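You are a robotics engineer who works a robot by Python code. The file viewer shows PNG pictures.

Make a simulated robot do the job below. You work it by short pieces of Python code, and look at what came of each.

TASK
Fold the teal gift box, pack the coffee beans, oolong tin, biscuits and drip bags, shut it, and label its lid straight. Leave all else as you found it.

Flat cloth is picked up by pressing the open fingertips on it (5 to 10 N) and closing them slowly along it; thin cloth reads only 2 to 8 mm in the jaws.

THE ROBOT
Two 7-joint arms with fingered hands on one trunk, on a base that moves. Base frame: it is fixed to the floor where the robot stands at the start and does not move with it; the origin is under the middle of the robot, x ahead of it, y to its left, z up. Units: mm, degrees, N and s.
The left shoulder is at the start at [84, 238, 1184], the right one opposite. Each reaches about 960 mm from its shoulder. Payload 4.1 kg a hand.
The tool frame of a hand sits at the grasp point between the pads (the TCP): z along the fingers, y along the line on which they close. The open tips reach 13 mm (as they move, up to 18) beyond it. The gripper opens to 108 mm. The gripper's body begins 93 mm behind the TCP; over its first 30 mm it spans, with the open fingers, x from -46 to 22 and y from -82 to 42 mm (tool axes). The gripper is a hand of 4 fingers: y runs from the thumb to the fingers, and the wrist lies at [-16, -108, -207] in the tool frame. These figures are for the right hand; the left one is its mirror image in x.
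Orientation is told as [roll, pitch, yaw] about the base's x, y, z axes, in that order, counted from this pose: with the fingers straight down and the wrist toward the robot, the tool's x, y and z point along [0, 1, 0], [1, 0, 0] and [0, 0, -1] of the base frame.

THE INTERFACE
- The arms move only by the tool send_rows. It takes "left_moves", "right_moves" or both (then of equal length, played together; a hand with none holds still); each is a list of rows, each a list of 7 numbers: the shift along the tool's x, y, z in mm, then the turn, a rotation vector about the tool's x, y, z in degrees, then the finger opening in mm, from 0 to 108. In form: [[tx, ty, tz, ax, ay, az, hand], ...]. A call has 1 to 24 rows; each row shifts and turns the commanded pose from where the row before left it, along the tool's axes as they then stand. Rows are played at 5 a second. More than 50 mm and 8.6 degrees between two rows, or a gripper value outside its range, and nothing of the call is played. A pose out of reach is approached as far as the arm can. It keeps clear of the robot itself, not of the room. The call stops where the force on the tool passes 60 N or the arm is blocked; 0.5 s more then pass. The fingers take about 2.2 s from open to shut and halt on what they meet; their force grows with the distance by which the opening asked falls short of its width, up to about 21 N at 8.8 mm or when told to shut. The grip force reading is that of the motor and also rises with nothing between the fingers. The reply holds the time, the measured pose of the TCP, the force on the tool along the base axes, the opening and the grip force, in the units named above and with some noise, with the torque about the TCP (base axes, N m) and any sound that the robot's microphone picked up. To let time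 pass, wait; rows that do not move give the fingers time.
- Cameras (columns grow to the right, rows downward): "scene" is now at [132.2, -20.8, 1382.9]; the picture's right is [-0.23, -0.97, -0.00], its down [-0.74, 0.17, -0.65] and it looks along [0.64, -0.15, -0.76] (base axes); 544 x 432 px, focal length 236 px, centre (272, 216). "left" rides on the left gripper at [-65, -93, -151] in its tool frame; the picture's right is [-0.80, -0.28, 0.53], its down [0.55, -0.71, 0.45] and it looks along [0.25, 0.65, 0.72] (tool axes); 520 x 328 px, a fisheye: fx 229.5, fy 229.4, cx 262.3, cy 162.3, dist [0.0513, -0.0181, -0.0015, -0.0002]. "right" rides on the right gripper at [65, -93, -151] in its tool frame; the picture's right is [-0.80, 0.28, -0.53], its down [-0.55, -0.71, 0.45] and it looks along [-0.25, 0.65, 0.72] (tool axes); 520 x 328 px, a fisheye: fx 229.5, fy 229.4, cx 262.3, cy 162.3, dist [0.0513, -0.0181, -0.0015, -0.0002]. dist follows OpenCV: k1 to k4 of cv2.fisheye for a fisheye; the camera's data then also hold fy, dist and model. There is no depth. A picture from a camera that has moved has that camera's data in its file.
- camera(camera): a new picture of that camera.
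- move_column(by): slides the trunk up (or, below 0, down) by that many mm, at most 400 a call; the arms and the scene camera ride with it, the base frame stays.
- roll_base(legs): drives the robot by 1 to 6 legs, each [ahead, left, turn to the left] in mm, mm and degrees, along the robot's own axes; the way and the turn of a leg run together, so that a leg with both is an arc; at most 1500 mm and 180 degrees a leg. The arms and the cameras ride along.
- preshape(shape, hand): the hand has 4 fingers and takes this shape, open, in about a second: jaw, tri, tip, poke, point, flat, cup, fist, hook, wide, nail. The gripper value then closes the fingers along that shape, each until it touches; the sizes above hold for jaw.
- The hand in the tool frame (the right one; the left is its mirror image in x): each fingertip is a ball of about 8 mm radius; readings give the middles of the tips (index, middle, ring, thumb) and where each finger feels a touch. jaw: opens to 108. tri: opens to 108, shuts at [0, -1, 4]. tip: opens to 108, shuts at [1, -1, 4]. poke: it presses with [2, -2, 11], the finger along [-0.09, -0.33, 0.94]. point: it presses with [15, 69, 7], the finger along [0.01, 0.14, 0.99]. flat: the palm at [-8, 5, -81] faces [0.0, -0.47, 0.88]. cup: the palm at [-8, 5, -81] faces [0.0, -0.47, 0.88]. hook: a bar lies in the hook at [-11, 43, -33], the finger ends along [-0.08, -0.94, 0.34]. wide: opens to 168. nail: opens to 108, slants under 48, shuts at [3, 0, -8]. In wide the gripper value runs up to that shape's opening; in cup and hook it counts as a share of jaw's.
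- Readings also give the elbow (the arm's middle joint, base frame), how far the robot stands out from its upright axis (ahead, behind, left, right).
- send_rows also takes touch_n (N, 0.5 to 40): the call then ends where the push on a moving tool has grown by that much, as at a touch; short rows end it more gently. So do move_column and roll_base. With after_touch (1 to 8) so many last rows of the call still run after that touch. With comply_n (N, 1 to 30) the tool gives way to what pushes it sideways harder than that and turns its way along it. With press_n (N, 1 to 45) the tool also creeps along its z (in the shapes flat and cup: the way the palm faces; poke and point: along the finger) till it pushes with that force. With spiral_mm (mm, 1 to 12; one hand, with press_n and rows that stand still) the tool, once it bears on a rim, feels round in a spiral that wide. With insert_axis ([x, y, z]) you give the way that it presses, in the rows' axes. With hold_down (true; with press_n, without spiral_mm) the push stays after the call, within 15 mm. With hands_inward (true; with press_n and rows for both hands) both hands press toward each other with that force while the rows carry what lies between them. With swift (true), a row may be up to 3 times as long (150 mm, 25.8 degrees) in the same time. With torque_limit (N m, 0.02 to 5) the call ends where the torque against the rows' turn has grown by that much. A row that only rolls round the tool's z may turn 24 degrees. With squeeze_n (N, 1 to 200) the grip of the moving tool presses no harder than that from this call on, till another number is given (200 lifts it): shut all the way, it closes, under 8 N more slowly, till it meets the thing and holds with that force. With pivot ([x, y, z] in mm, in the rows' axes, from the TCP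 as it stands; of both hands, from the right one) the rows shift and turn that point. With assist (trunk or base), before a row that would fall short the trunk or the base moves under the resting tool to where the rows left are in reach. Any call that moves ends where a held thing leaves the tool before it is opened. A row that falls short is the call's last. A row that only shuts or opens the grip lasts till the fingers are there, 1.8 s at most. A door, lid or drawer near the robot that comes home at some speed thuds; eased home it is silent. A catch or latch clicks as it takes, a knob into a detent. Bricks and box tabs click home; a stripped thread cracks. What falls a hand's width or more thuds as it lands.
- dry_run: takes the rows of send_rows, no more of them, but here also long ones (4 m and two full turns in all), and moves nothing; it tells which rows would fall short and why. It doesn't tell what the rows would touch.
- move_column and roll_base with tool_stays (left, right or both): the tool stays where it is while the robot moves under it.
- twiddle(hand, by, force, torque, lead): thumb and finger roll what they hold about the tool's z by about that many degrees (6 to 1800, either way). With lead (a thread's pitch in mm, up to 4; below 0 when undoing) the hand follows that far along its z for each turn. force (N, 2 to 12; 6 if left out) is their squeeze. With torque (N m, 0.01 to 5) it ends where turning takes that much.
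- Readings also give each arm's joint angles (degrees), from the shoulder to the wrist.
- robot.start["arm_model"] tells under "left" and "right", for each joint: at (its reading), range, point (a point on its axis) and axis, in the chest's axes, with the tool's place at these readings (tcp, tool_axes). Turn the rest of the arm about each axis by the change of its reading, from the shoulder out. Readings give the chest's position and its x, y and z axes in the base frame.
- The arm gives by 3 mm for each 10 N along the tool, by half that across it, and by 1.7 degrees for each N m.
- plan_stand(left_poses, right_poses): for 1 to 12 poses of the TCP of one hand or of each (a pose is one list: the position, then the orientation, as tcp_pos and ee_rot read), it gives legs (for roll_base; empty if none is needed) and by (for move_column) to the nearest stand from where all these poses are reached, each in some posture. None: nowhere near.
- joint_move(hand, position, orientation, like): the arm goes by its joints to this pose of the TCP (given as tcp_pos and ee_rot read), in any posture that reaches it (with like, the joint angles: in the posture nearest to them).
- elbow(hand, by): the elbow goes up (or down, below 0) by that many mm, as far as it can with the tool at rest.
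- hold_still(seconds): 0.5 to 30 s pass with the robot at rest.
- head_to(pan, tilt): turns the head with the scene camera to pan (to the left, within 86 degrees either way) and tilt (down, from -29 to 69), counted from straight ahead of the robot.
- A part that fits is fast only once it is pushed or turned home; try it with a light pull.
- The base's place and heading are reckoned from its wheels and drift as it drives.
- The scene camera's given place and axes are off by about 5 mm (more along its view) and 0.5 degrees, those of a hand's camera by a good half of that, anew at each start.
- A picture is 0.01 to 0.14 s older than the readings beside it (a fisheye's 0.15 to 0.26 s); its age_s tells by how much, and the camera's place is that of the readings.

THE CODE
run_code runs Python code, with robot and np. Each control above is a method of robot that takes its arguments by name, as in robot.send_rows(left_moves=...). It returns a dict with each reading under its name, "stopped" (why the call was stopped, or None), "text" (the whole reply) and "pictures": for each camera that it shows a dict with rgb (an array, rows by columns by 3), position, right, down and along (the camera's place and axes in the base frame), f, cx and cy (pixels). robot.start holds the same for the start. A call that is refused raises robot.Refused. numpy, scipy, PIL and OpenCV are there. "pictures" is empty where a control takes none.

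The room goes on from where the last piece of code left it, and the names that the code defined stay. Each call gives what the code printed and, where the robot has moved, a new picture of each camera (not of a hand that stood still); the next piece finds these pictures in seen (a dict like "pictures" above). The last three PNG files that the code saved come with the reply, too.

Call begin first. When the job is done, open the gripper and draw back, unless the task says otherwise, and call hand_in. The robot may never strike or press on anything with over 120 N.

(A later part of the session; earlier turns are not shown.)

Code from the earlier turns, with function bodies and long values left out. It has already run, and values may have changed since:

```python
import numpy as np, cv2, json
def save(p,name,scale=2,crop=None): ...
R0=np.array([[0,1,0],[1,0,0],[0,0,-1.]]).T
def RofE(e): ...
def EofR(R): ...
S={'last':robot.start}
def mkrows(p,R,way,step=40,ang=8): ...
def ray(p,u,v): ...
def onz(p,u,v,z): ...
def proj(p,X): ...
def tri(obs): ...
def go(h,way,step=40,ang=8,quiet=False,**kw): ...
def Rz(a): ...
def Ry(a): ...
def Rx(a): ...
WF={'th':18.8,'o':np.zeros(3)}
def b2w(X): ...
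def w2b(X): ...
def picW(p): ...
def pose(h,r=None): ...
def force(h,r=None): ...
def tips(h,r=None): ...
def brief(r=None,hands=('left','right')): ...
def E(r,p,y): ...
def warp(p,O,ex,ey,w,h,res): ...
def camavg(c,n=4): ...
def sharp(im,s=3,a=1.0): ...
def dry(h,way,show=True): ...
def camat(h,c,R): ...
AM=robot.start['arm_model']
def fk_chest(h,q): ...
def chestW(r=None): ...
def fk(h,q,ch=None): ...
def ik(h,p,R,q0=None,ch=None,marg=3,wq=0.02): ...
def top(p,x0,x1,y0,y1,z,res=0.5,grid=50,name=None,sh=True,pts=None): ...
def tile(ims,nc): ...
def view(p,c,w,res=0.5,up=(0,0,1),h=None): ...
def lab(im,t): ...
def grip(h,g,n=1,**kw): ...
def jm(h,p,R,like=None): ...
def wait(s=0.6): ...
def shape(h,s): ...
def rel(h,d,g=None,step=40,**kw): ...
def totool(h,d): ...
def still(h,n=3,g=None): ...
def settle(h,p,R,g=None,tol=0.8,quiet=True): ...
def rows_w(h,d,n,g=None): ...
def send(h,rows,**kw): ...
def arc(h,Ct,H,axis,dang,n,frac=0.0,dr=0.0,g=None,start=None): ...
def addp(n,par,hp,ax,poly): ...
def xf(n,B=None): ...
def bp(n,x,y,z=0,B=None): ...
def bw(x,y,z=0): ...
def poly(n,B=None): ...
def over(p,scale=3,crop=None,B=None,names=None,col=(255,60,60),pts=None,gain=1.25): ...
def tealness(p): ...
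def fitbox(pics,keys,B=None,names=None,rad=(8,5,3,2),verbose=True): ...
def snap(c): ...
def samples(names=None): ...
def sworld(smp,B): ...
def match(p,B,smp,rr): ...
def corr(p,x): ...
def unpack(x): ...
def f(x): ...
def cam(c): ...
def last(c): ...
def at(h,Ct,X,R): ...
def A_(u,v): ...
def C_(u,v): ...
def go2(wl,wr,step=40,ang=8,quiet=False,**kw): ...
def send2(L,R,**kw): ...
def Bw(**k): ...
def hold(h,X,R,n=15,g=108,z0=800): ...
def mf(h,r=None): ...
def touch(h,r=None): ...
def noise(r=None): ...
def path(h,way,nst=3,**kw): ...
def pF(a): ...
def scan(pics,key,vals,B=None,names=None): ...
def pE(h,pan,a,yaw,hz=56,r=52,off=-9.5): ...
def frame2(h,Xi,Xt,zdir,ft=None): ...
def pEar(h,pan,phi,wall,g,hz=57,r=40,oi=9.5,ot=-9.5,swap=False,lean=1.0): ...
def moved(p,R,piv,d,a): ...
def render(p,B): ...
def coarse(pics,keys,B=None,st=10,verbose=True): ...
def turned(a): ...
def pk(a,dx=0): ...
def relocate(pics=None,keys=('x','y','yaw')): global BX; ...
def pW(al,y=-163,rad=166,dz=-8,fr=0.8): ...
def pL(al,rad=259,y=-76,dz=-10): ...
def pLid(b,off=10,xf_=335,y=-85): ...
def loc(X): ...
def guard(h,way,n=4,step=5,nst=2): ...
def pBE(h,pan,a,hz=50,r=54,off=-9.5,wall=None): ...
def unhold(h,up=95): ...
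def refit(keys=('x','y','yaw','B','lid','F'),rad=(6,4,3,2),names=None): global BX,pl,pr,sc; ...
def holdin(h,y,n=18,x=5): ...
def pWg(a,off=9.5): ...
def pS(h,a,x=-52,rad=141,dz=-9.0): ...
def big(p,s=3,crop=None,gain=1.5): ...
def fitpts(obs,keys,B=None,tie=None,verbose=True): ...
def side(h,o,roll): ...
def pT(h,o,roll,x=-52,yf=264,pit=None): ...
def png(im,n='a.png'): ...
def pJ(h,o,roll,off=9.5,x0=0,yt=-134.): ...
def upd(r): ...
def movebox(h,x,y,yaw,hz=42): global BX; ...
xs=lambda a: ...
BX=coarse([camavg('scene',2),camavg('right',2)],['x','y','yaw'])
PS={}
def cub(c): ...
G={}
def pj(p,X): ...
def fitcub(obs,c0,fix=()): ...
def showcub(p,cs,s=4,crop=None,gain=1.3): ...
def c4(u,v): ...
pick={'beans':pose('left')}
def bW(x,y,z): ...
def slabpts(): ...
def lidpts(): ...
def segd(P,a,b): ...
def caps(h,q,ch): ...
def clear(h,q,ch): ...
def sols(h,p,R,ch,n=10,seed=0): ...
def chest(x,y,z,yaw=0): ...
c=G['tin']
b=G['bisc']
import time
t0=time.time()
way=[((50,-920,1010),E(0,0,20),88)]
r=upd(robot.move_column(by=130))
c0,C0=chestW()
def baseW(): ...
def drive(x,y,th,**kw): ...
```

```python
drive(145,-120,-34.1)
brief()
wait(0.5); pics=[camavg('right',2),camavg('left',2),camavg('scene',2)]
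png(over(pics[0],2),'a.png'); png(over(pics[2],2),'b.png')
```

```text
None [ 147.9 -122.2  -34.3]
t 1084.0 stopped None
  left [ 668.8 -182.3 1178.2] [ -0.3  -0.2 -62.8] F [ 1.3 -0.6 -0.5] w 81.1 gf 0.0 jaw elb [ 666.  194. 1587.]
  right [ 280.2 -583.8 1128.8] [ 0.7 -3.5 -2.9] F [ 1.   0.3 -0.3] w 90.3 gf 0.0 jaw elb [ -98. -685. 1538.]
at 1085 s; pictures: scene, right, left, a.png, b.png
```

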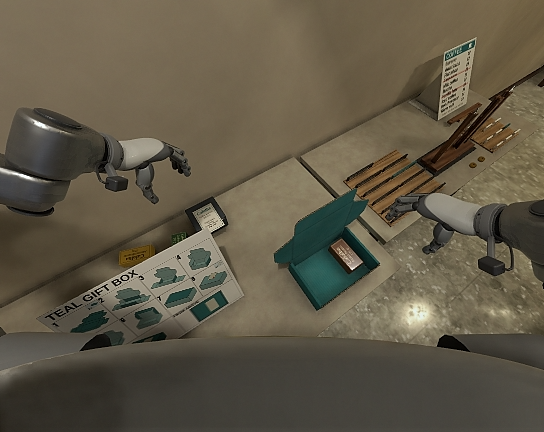

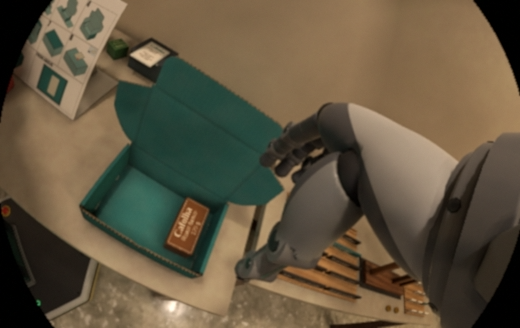

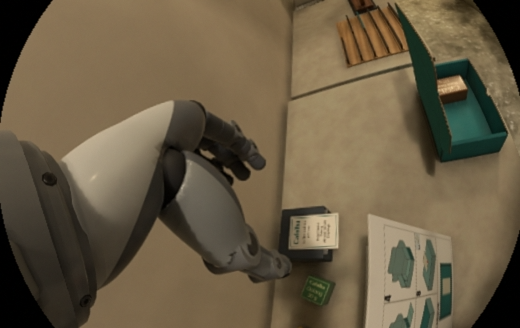

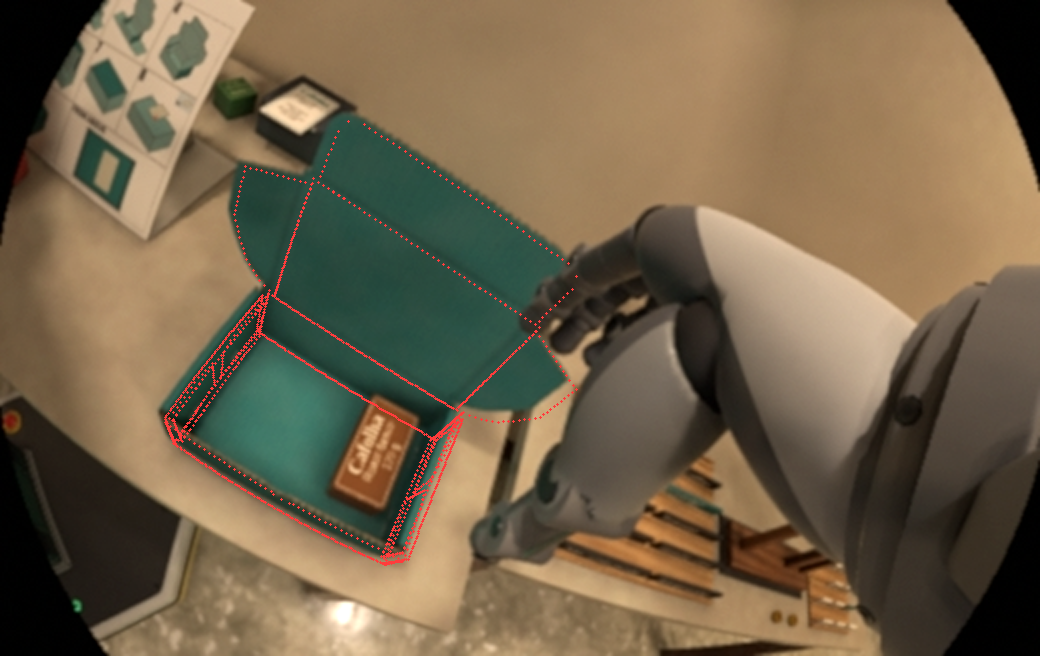

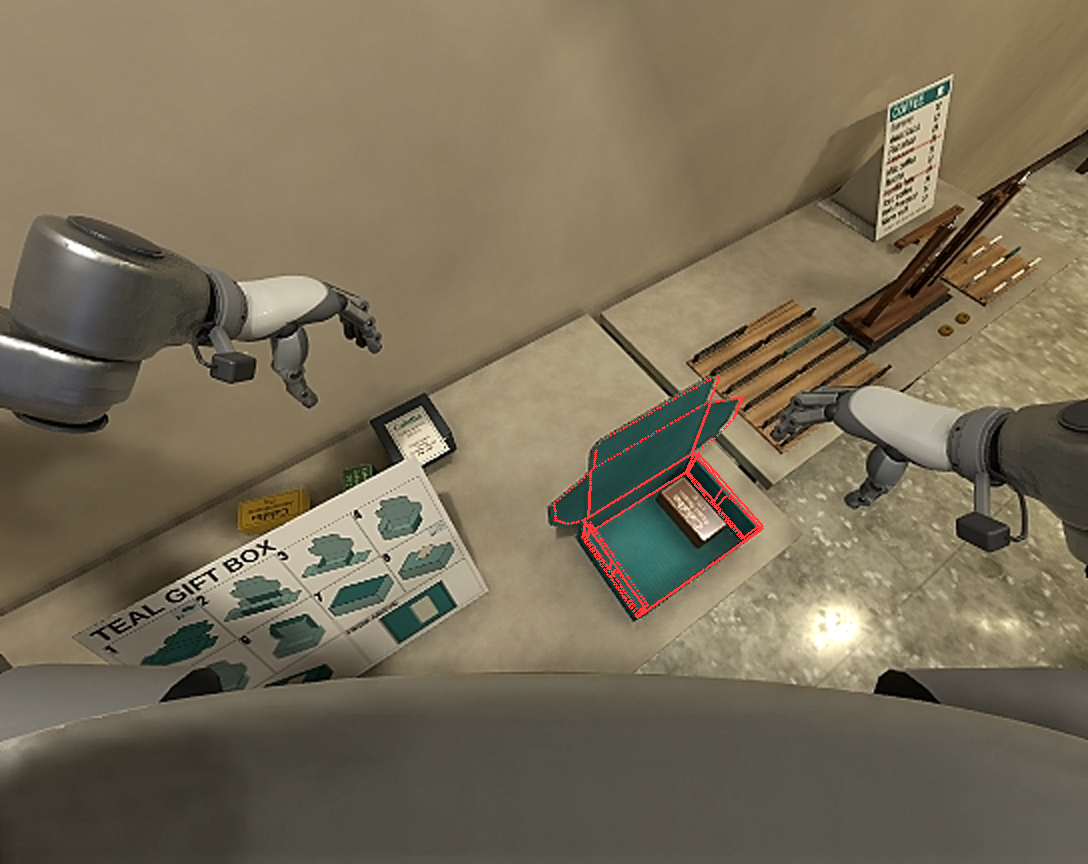

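```python
relocate(pics)
pics=[camavg('right',2),camavg('left',3),camavg('scene',3)]
png(over(pics[0],2),'a.png'); png(showcub(pics[1],[G['tin'],G['disp']],6),'b.png'); png(showcub(pics[2],[G['tin'],G['disp'],G['bisc'],G['beans']],6),'c.png')
print(baseW(),S['last']['left_joint angles'])
```

```text
coarse {'x': 351.7, 'y': -509.2, 'yaw': -1.1}
{'x': 351.9, 'y': -508.9, 'yaw': -0.9} n 935 med 0.76
frame {'th': 19.8593406060055, 'o': array([-5.41,  0.77,  0.  ])}
(np.float64(148.34352639807375), np.float64(-128.61332369354497), -35.1593406060055) [110.2, 84.1, -146.7, 144.1, 7.6, -32.7, 96.5]
at 1085 s; pictures: scene, a.png, b.png, c.png
```

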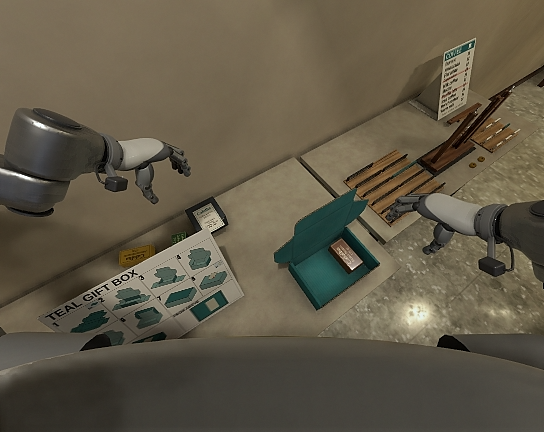

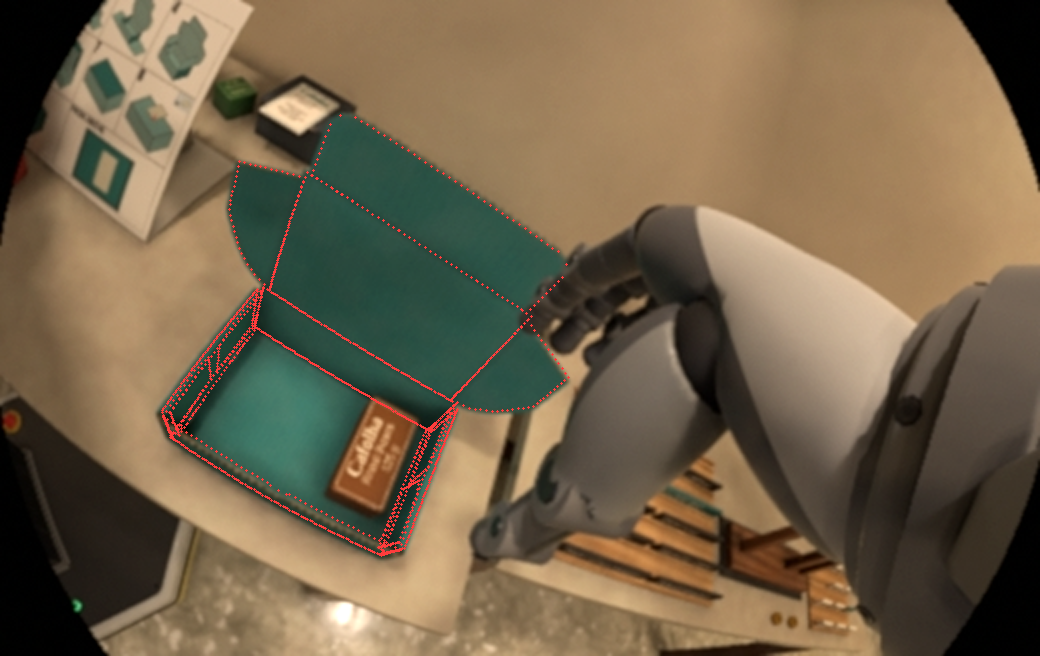

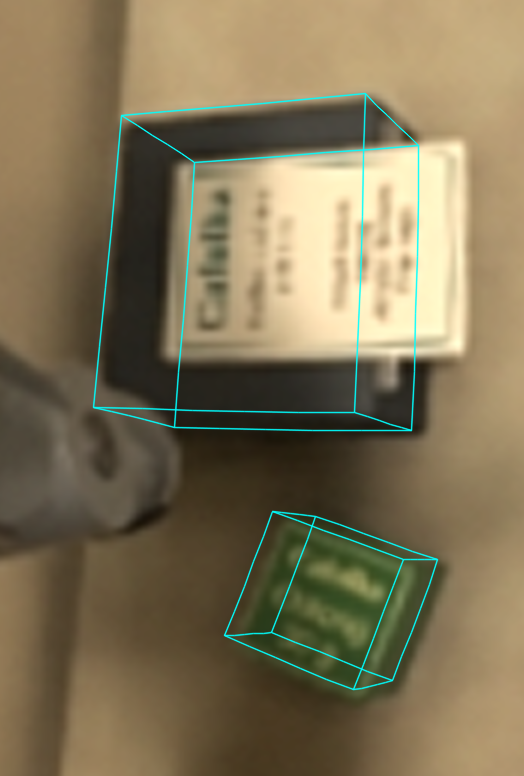

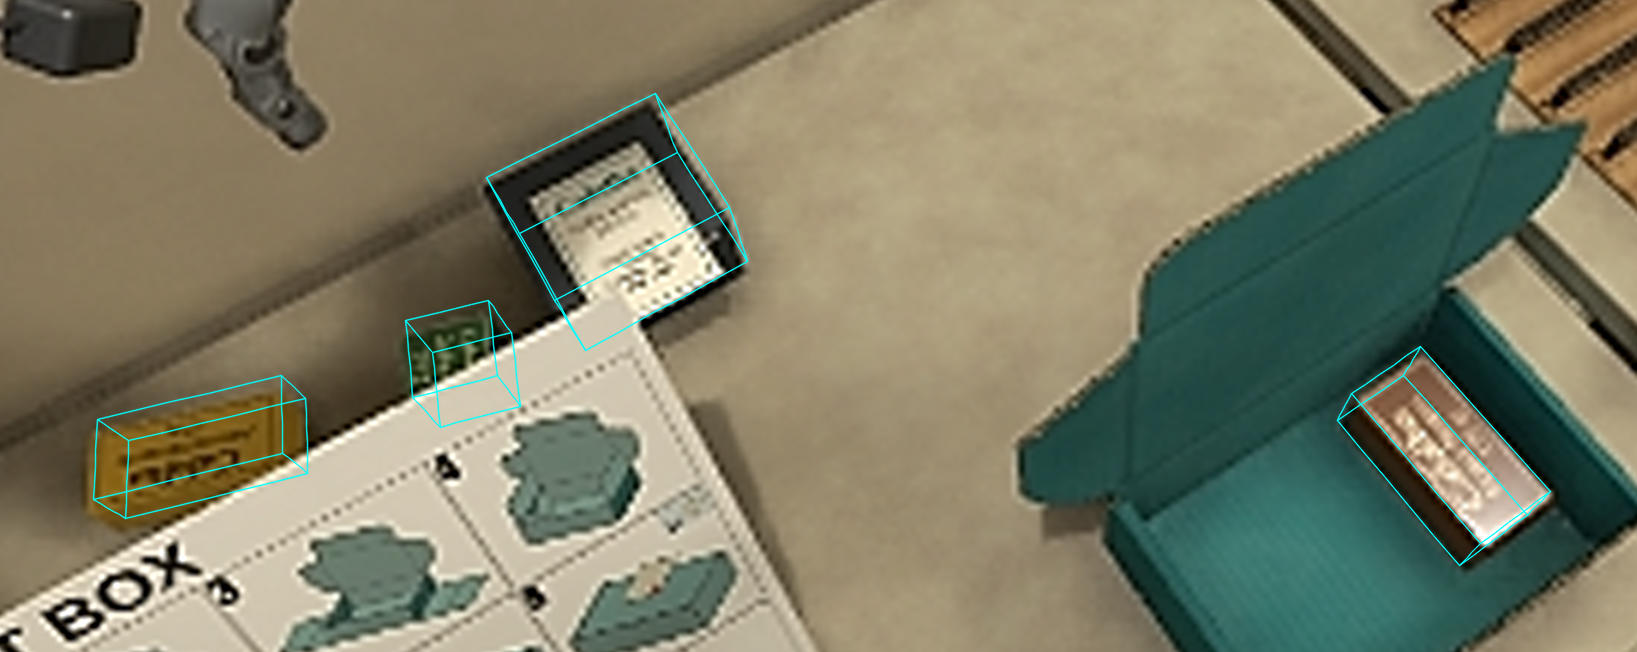

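```python
def clr(h='left'):
    q=S['last'][h+'_joint angles']; c=clear(h,q,chestW()); print('   clear card/lid/wall',np.round(c),'q',q,'elbow',np.round(fk(h,q)[2][3])); return min(c)
Rt=Rz(-108)@Rx(12)@R0
shape('left','tip')
way=[((700,-140,1090),Rz(-95)@Rx(12)@R0,70),((725,-128,1020),Rt,70)]
dry('left',way+[((742,-124,817),Rt,70)])
go('left',way[:1],step=25,ang=6); clr()
go('left',way[1:],step=25,ang=6); clr(); wait(0.5)
p,R=pose('left'); print((tips('left')-p)@R)
```

```text
every row is in reach
left fingertips at the last pose, as now bent (base frame): [[735.0, 77.0, 814.0], [733.0, 141.0, 864.0], [749.0, 146.0, 877.0], [738.0, 198.0, 816.0]]
t 1087.6 stopped None
  left [ 699.9 -138.9 1089.6] [ 11.7   0.2 -94.9] F [0.4 0.4 0.3] w 71.7 gf 0.0 tip elb [ 669.  228. 1517.]
   clear card/lid/wall [131. 336. 137.] q [82.3, 90.2, -131.2, 129.5, -10.4, -11.7, 67.1] elbow [ 668.  230. 1516.]
t 1089.3 stopped None
  left [ 725.7 -129.7 1020. ] [  12.2   -0.4 -108. ] F [-0.6  1.1 -0.4] w 71.7 gf 0.1 tip elb [ 679.  231. 1451.]
   clear card/lid/wall [ 98. 337.  98.] q [59.7, 85.5, -110.6, 113.6, -17.0, 4.4, 59.5] elbow [ 677.  231. 1450.]
[[ -0.2  43.1   3.8]
 [  9.9  -3.2 -51.4]
 [ 26.5  -6.8 -59.1]
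 [  5.5 -42.8   2.8]]
at 1090 s; pictures: scene, left
```

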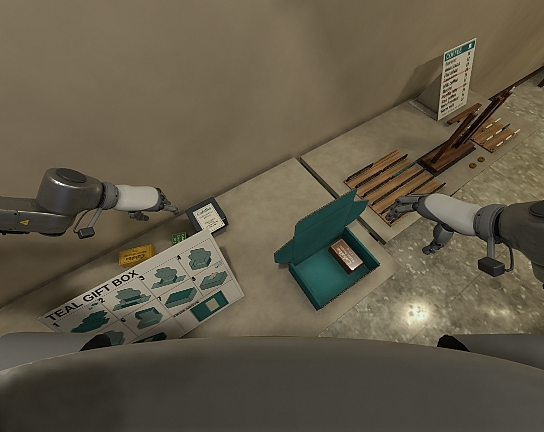

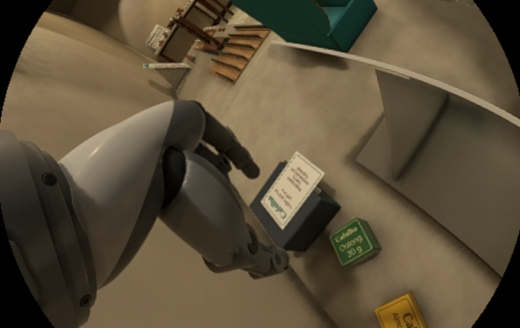

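```python
PS['t0']=camavg('left',3)
r=path('left',[((738,-115,925),Rt,70)],step=12,touch_n=6); clr(); wait(0.5)
PS['t1']=camavg('left',3)
png(big(PS['t0'],8,(240,140,440,328),1.4),'a.png'); png(big(PS['t1'],6,(230,60,480,328),1.4),'b.png')
```

```text
clear card/lid/wall [ 50. 338.  87.] q [40.1, 77.3, -95.5, 101.3, -14.6, 6.5, 50.0] elbow [ 669.  231. 1366.]
at 1095 s; pictures: scene, left, a.png, b.png
```

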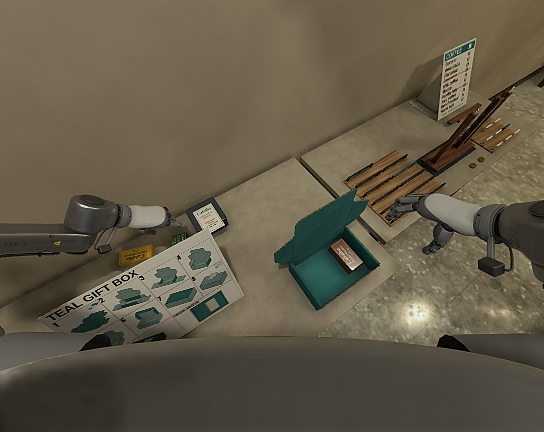

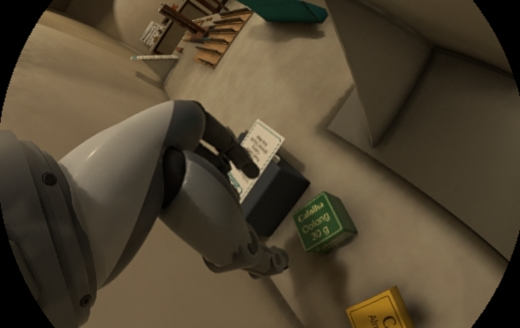

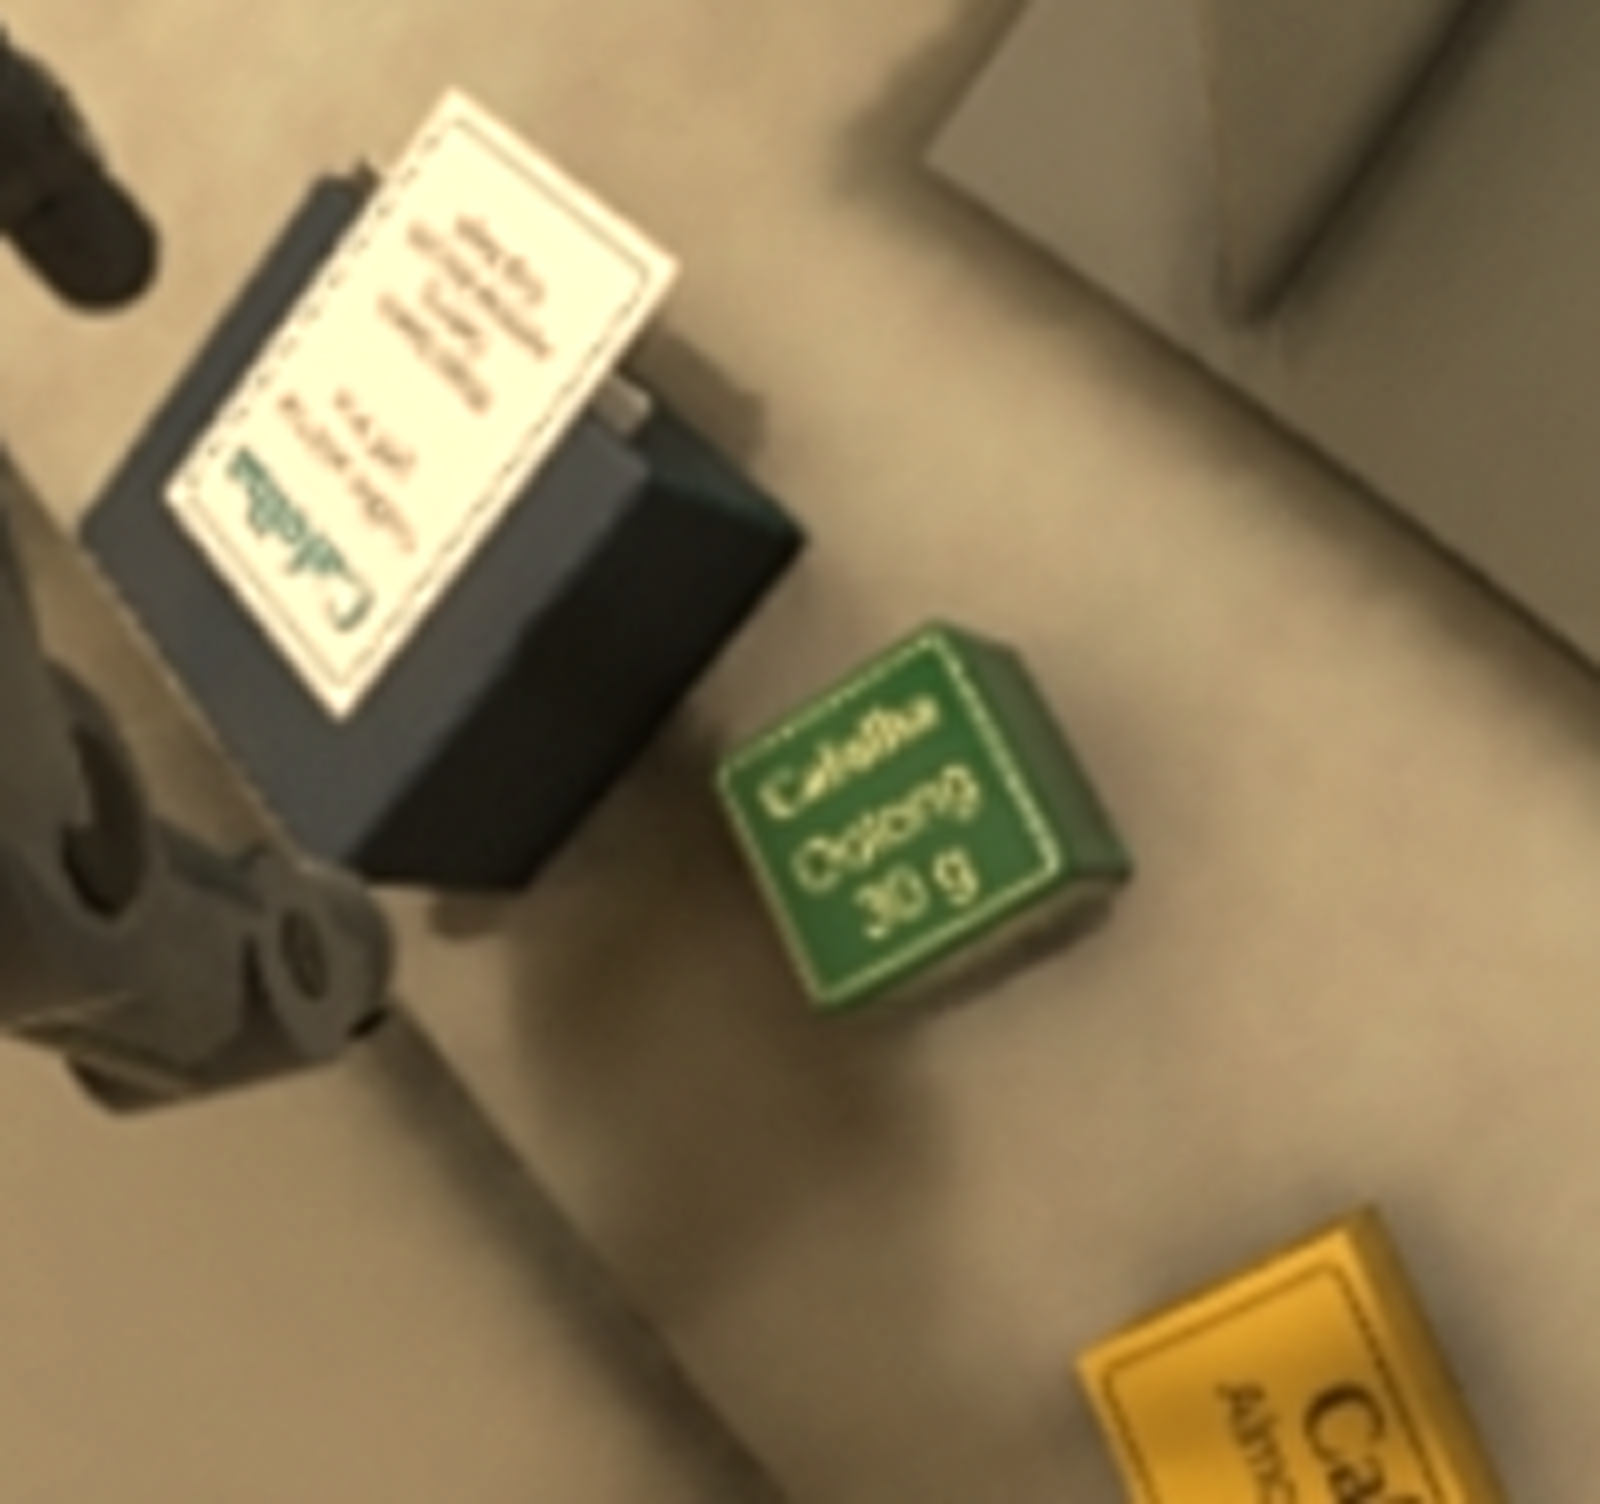

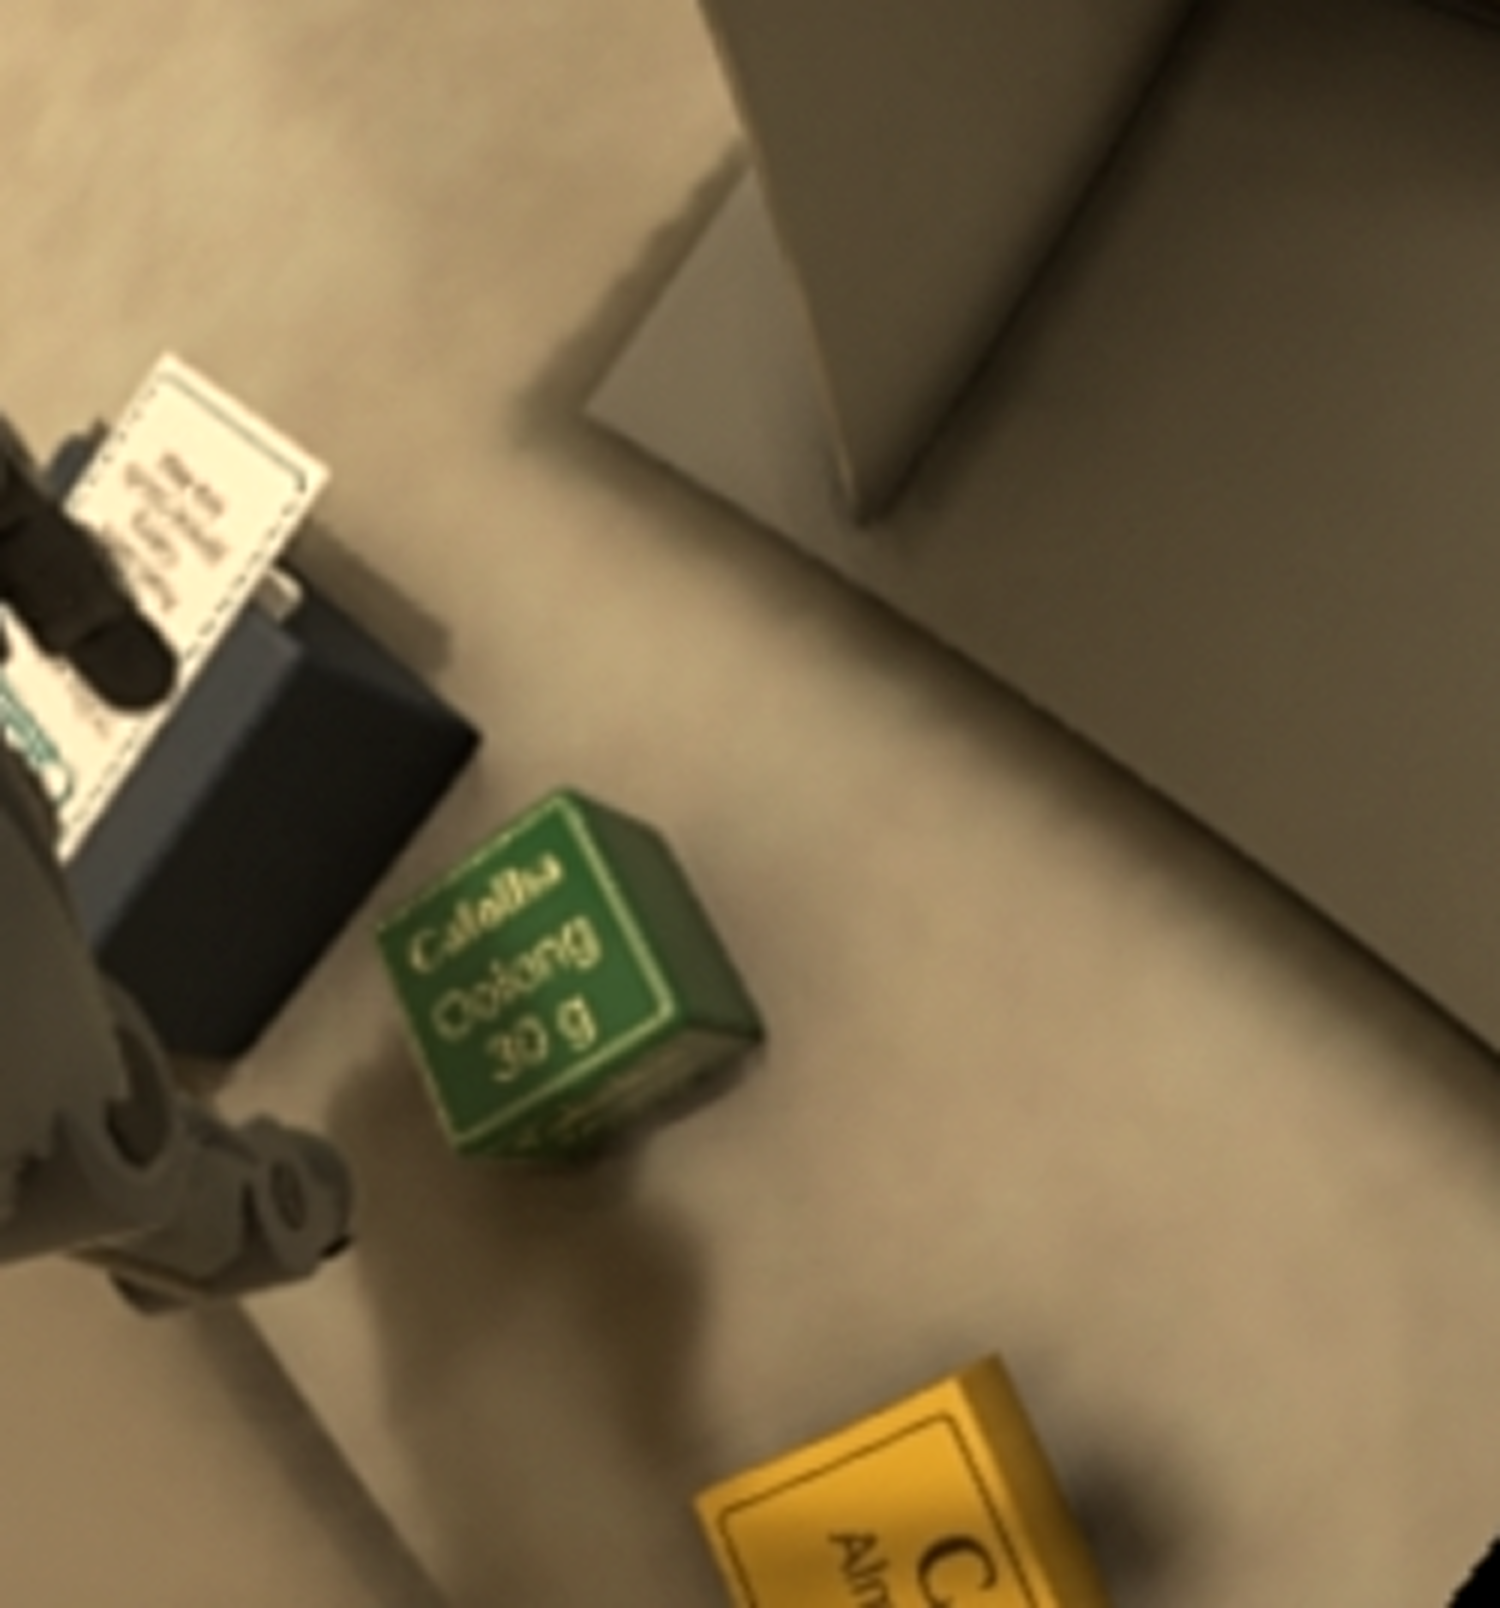

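```python
t0,t1=PS['t0'],PS['t1']
A=lambda u,v:(t0,u+240*8,v+140*8,8)
Bq=lambda u,v:(t1,u+230*6,v+60*6,6)
G['tin']=fitcub([A(942,614),A(712,772),A(826,1017),A(1077,873),A(1018,655),A(1138,872),Bq(568,783),Bq(372,922),Bq(460,1163),Bq(688,1020),Bq(660,830),Bq(772,1035)],G['tin'])
G['disp']=fitcub([A(325,176),A(78,533),A(655,472),A(808,538),A(525,892),Bq(305,645),Bq(484,740),Bq(232,1062)],[772,-250,0,105,119,76])
def uv(o): return (o[0],(o[1]+.5)/o[3]-.5,(o[2]+.5)/o[3]-.5)
print(tri([uv(A(452,84)),uv(Bq(166,349))]),tri([uv(A(682,265)),uv(Bq(333,468))]))
for z in (856,860): print(z,[np.round(onz(*uv(A(*k)),z),1) for k in[(452,84),(682,265),(340,722),(161,493)]])
print('bisc',[np.round(onz(*uv(k),815),1) for k in[A(1077,1360),A(1352,1222),Bq(693,1500),Bq(958,1376)]],np.round(cub(G['bisc'])[:4],1))
png(showcub(t1,[G['tin'],G['disp']],6),'a.png')
```

```text
[ 742.4 -123.5  -19.5   53.6   53.5   43.9] rms 0.5 [2, 1, 0, 3, 6, 7, 2, 1, 0, 3, 6, 7]
[ 772.  -252.8   -0.5  107.8  116.9   70.5] rms 0.55 [2, 1, 3, 7, 4, 3, 7, 4]
(array([ 683.34, -289.89,  855.07]), [0.0, 0.0]) (array([ 684.06, -211.4 ,  856.58]), [0.3, 0.3])
856 [array([ 683.3, -289. ,  856. ]), array([ 684.4, -211.8,  856. ]), array([ 799.4, -212.6,  856. ]), array([ 798.5, -291. ,  856. ])]
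860 [array([ 683.1, -285.2,  860. ]), array([ 684.1, -209.1,  860. ]), array([ 797.6, -209.8,  860. ]), array([ 796.7, -287.2,  860. ])]
bisc [array([789.7, -29.5, 815. ]), array([738.9, -12.2, 815. ]), array([789.9, -30.6, 815. ]), array([740.3, -13.1, 815. ])] [[781.8  86.5 815.2]
 [831.3  69.2 815.2]
 [795.7 -32.7 815.2]
 [746.3 -15.5 815.2]]
at 1095 s; pictures: a.png
```

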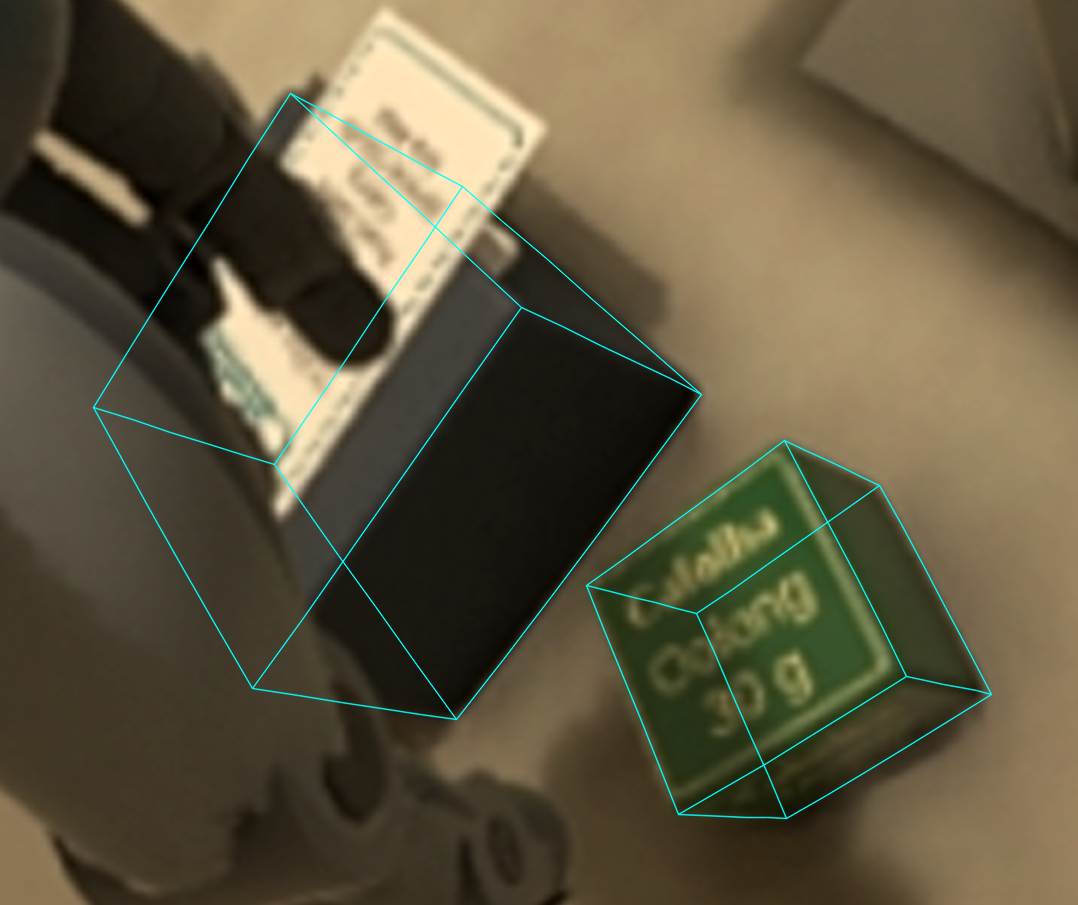

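```python
c=G['tin']; Rt=Rz(c[2]-90)@Rx(12)@Rz(3.6)@R0
MID=np.array([2.2,0,3.3])
pg=at('left',MID,[c[0],c[1],813],Rt)
settle('left',pg+[0,0,75],Rt,67); clr()
r=guard('left',[(pg+[0,0,25],Rt,67)],n=2.5,step=6); print(r['stopped']); clr()
a=camavg('left',2); png(showcub(a,[c],5,(180,100,420,328)),'a.png')
if not r['stopped']:
    r=guard('left',[(pg,Rt,67)],n=2.5,step=5); print(r['stopped']); clr()
    if not r['stopped']:
        r=grip('left',0,3,squeeze_n=8); brief(hands=('left',)); pick['tin']=pose('left')
```

```text
clear card/lid/wall [ 53. 335.  87.] q [34.7, 72.4, -90.7, 96.1, -13.1, 5.9, 47.8] elbow [ 663.  224. 1328.]
None
   clear card/lid/wall [ 73. 338.  89.] q [29.1, 66.6, -86.5, 88.6, -12.5, 7.7, 43.6] elbow [ 650.  216. 1284.]
None
   clear card/lid/wall [ 74. 340.  85.] q [27.9, 62.9, -85.9, 83.1, -11.7, 9.7, 42.0] elbow [ 645.  205. 1262.]
t 1103.3 stopped None
  left [ 740.5 -121.9  812.9] [  11.7   -0.5 -106. ] F [0.4 0.1 0.3] w 51.4 gf 7.7 tip elb [ 645.  205. 1264.]
   > left_touch: [[-0.5, 26.3, 3.4], -, -, [3.2, -29.7, 2.9]]
at 1103 s; pictures: scene, left, a.png
```

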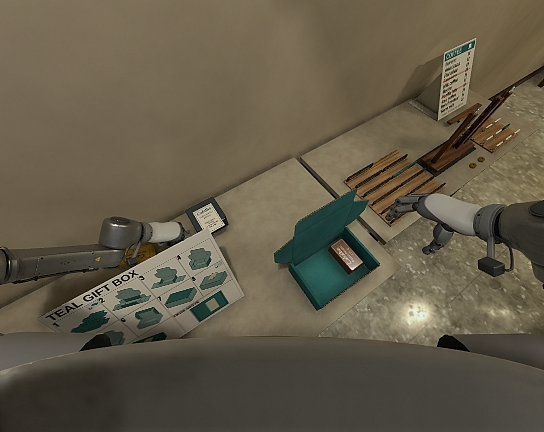

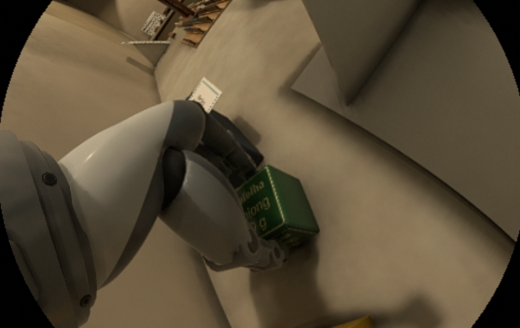

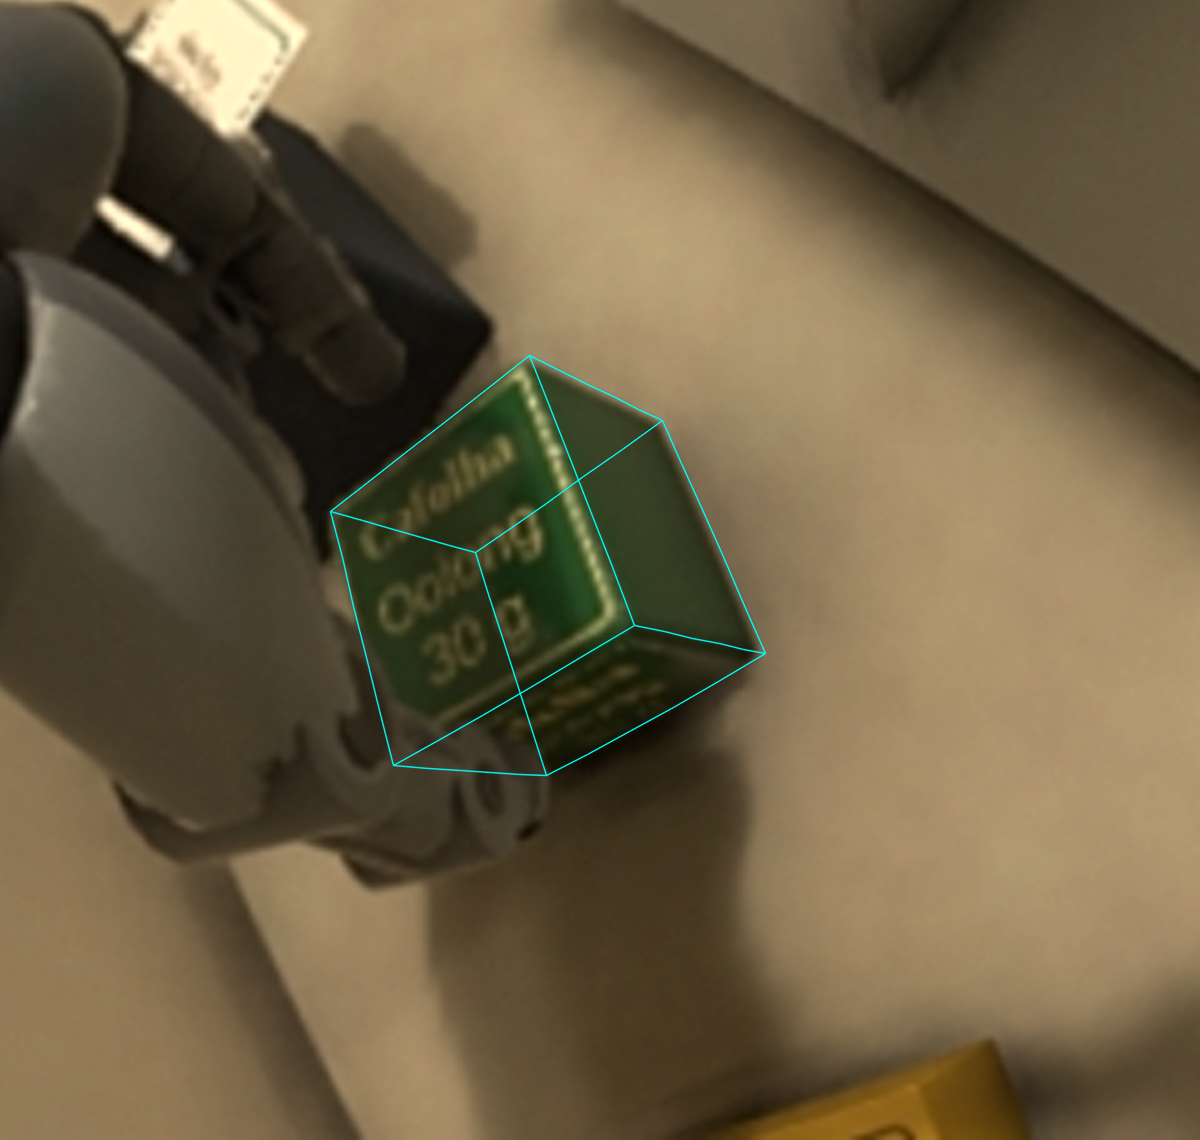

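```python
p,R=pose('left')
r=path('left',[(p+[0,8,70],R,0)],step=8); print(mf('left'),touch('left')); 
go('left',[(p+[5,0,200],R,0),(p+[0,-40,320],R,0)],step=25); clr()
way=[((200,-790,1030),Rz(50)@Ry(-5)@R0,88)]
t=dry('right',way); 
if 'every row' in t: go('right',way)
c=G['tin']; pp,Rp=pick['tin']; Ct=Rp.T@(np.array([c[0],c[1],780])-pp); Ct[1]=-1.2; print(Ct)
Rl=Rz(BX['yaw']-c[2])@Rp; print(EofR(Rl))
tgt=at('left',Ct,bW(-33,60,783),Rl); print(tgt)
way=[((640,-400,1150),Rl,0),((330,-450,1150),Rl,0),(tgt+[0,0,100],Rl,0)]
t=dry('left',way+[(tgt,Rl,0)])
```

```text
[-0.3 -0.4 -0.7] left_touch: [[0.2, 26.0, 4.5], -, -, [2.9, -30.4, 3.1]]
t 1108.8 stopped None
  left [ 738.  -163.6 1134.1] [  11.7   -0.5 -105.9] F [-1.  -0.2 -1. ] w 50.9 gf 8.2 tip elb [ 672.  202. 1549.]
   > left_touch: [[0.3, 25.5, 4.1], -, -, [2.5, -30.2, 2.8]]
   clear card/lid/wall [194. 377.  86.] q [95.0, 88.1, -135.0, 117.7, -24.0, 9.3, 80.4] elbow [ 676.  208. 1548.]
right hand would fall short: row 1 (row 1: the arm can't take that pose from this posture; short by 184.0 mm and 42.0 degrees; another posture of the arm reaches the last pose; with assist the robot looks for a place from which the rows are in reach)
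right fingertips at the last pose, as now bent (base frame): [[461.0, -623.0, 1030.0], [478.0, -629.0, 1031.0], [496.0, -635.0, 1034.0], [440.0, -724.0, 1023.0]]
[-4.51 -1.2  32.67]
[ 11.7   -0.5  -88.17]
[ 313.1  -458.4   815.92]
every row is in reach
left fingertips at the last pose, as now bent (base frame): [[456.0, -350.0, 809.0], [439.0, -320.0, 876.0], [453.0, -312.0, 888.0], [435.0, -285.0, 810.0]]
at 1109 s; pictures: scene, left
```

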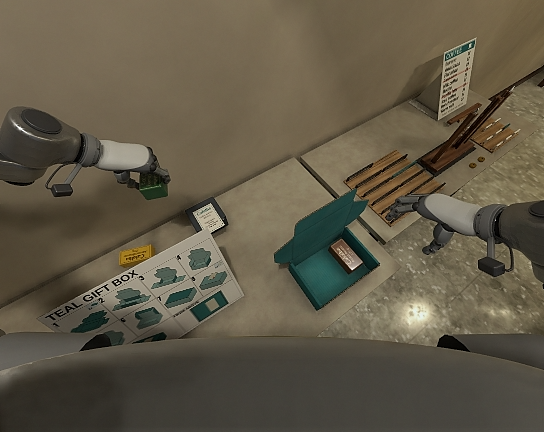

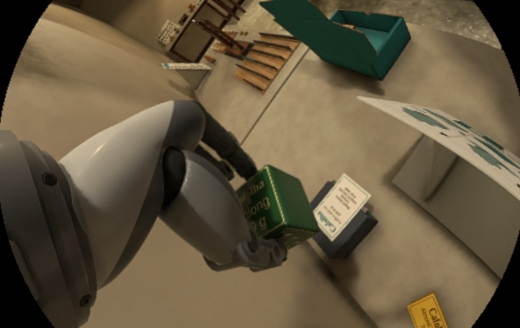

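```python
p,R=pose('right')
w1=[((140,-800,1090),R,88)]
t=dry('right',w1)
if 'every row' in t:
    go('right',w1)
    ch=chestW(); pr=np.array([150,-810,1030.]); Rr=Rz(45)@Ry(-5)@R0
    for q0 in ([19,59,-28,137,53,-71,21],[20,30,20,100,60,-80,0],[40,20,-50,100,0,-90,60]):
        print(ik('right',pr,Rr,q0,ch))
```

```text
right hand would fall short: row 1 (row 1: joint 3 at its end (1 is at the shoulder); short by 156.0 mm and 0.0 degrees; another posture of the arm reaches the last pose; with assist the robot looks for a place from which the rows are in reach)
right fingertips at the last pose, as now bent (base frame): [[446.0, -681.0, 1089.0], [451.0, -698.0, 1089.0], [457.0, -716.0, 1092.0], [351.0, -724.0, 1084.0]]
at 1109 s; pictures: scene
```

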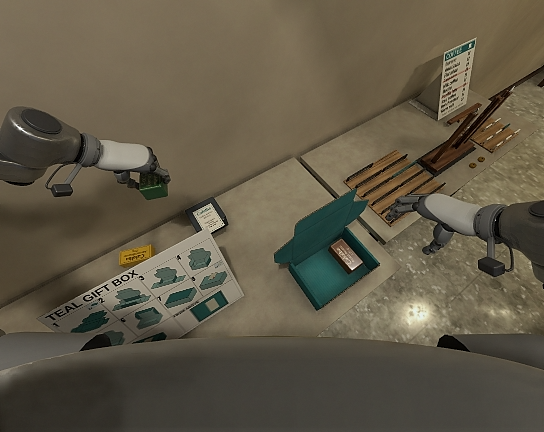

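```python
r=upd(robot.elbow(hand='right',by=-250)); brief(hands=('right',)); print(r['right_joint angles'])
p,R=pose('right')
way=[((150,-800,1060),Rz(20)@R0,88),((190,-790,1030),Rz(50)@Ry(-5)@R0,88)]
t=dry('right',way)
if 'every row' in t: go('right',way); print(S['last']['right_joint angles'])
```

```text
!! right hand out of reach, approached as far as the arm can: row 1
t 1109.2 stopped None
  right [ 268.9 -592.8 1129.3] [ 0.8 -3.7 -3.8] F [-0.5 -0.4  0.5] w 90.3 gf 0.0 jaw elb [-107. -690. 1535.]
   > left_touch: [[0.6, 25.8, 4.8], -, -, [2.7, -30.1, 3.0]]
[88.4, 105.8, -145.5, 144.0, -21.7, -22.2, 93.9]
right hand would fall short: row 1 (row 1: joint 3 at its end (1 is at the shoulder); short by 181.0 mm and 17.0 degrees; another posture of the arm reaches the last pose; with assist the robot looks for a place from which the rows are in reach)
right fingertips at the last pose, as now bent (base frame): [[452.0, -627.0, 1029.0], [469.0, -633.0, 1030.0], [487.0, -639.0, 1033.0], [431.0, -728.0, 1022.0]]
at 1109 s; pictures: scene
```

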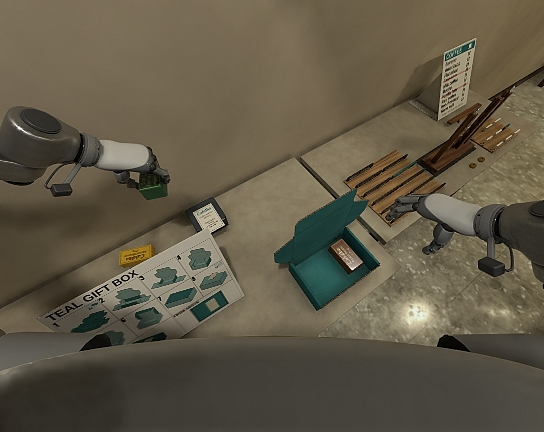

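```python
p,R=pose('right')
for d in ([0,-80,-80],[-40,-60,-100],[20,-120,-20],[0,0,-100]):
    print(d,dry('right',[(p+d,R,88)],show=False).split('\n')[0][:150])
ch=chestW(); pr=np.array([150,-810,1080.]); Rr=Rz(45)@Ry(-5)@R0
qa=np.array(S['last']['right_joint angles'])
for q0 in ([19,59,-28,137,53,-71,21],[20,30,20,100,60,-80,0],[40,20,-50,100,0,-90,60]):
    q,e,a=ik('right',pr,Rr,q0,ch); print(np.round(q),round(e,1),round(a,1))
    print([tuple(np.round(fk('right',qa+(q-qa)*t,ch)[0]).astype(int).tolist()) for t in np.linspace(0,1,7)])
```

```text
[0, -80, -80] every row is in reach
[-40, -60, -100] every row is in reach
[20, -120, -20] every row is in reach
[0, 0, -100] every row is in reach
[  -6.   57.   23.   97.  101. -102.  -76.] 0.0 0.0
[(270, -589, 1132), (328, -714, 1131), (368, -797, 1140), (367, -842, 1134), (323, -853, 1109), (248, -838, 1084), (150, -810, 1080)]
[  -1.   49.   30.   97.   94. -112.  -75.] 0.0 0.0
[(270, -589, 1132), (346, -714, 1143), (404, -793, 1166), (410, -837, 1171), (361, -854, 1146), (271, -843, 1108), (150, -810, 1080)]
[  -1.   49.   30.   97.   94. -112.  -75.] 0.0 0.0
[(270, -589, 1132), (346, -714, 1143), (404, -793, 1166), (410, -837, 1171), (361, -854, 1146), (271, -843, 1108), (150, -810, 1080)]
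at 1109 s; pictures: scene
```

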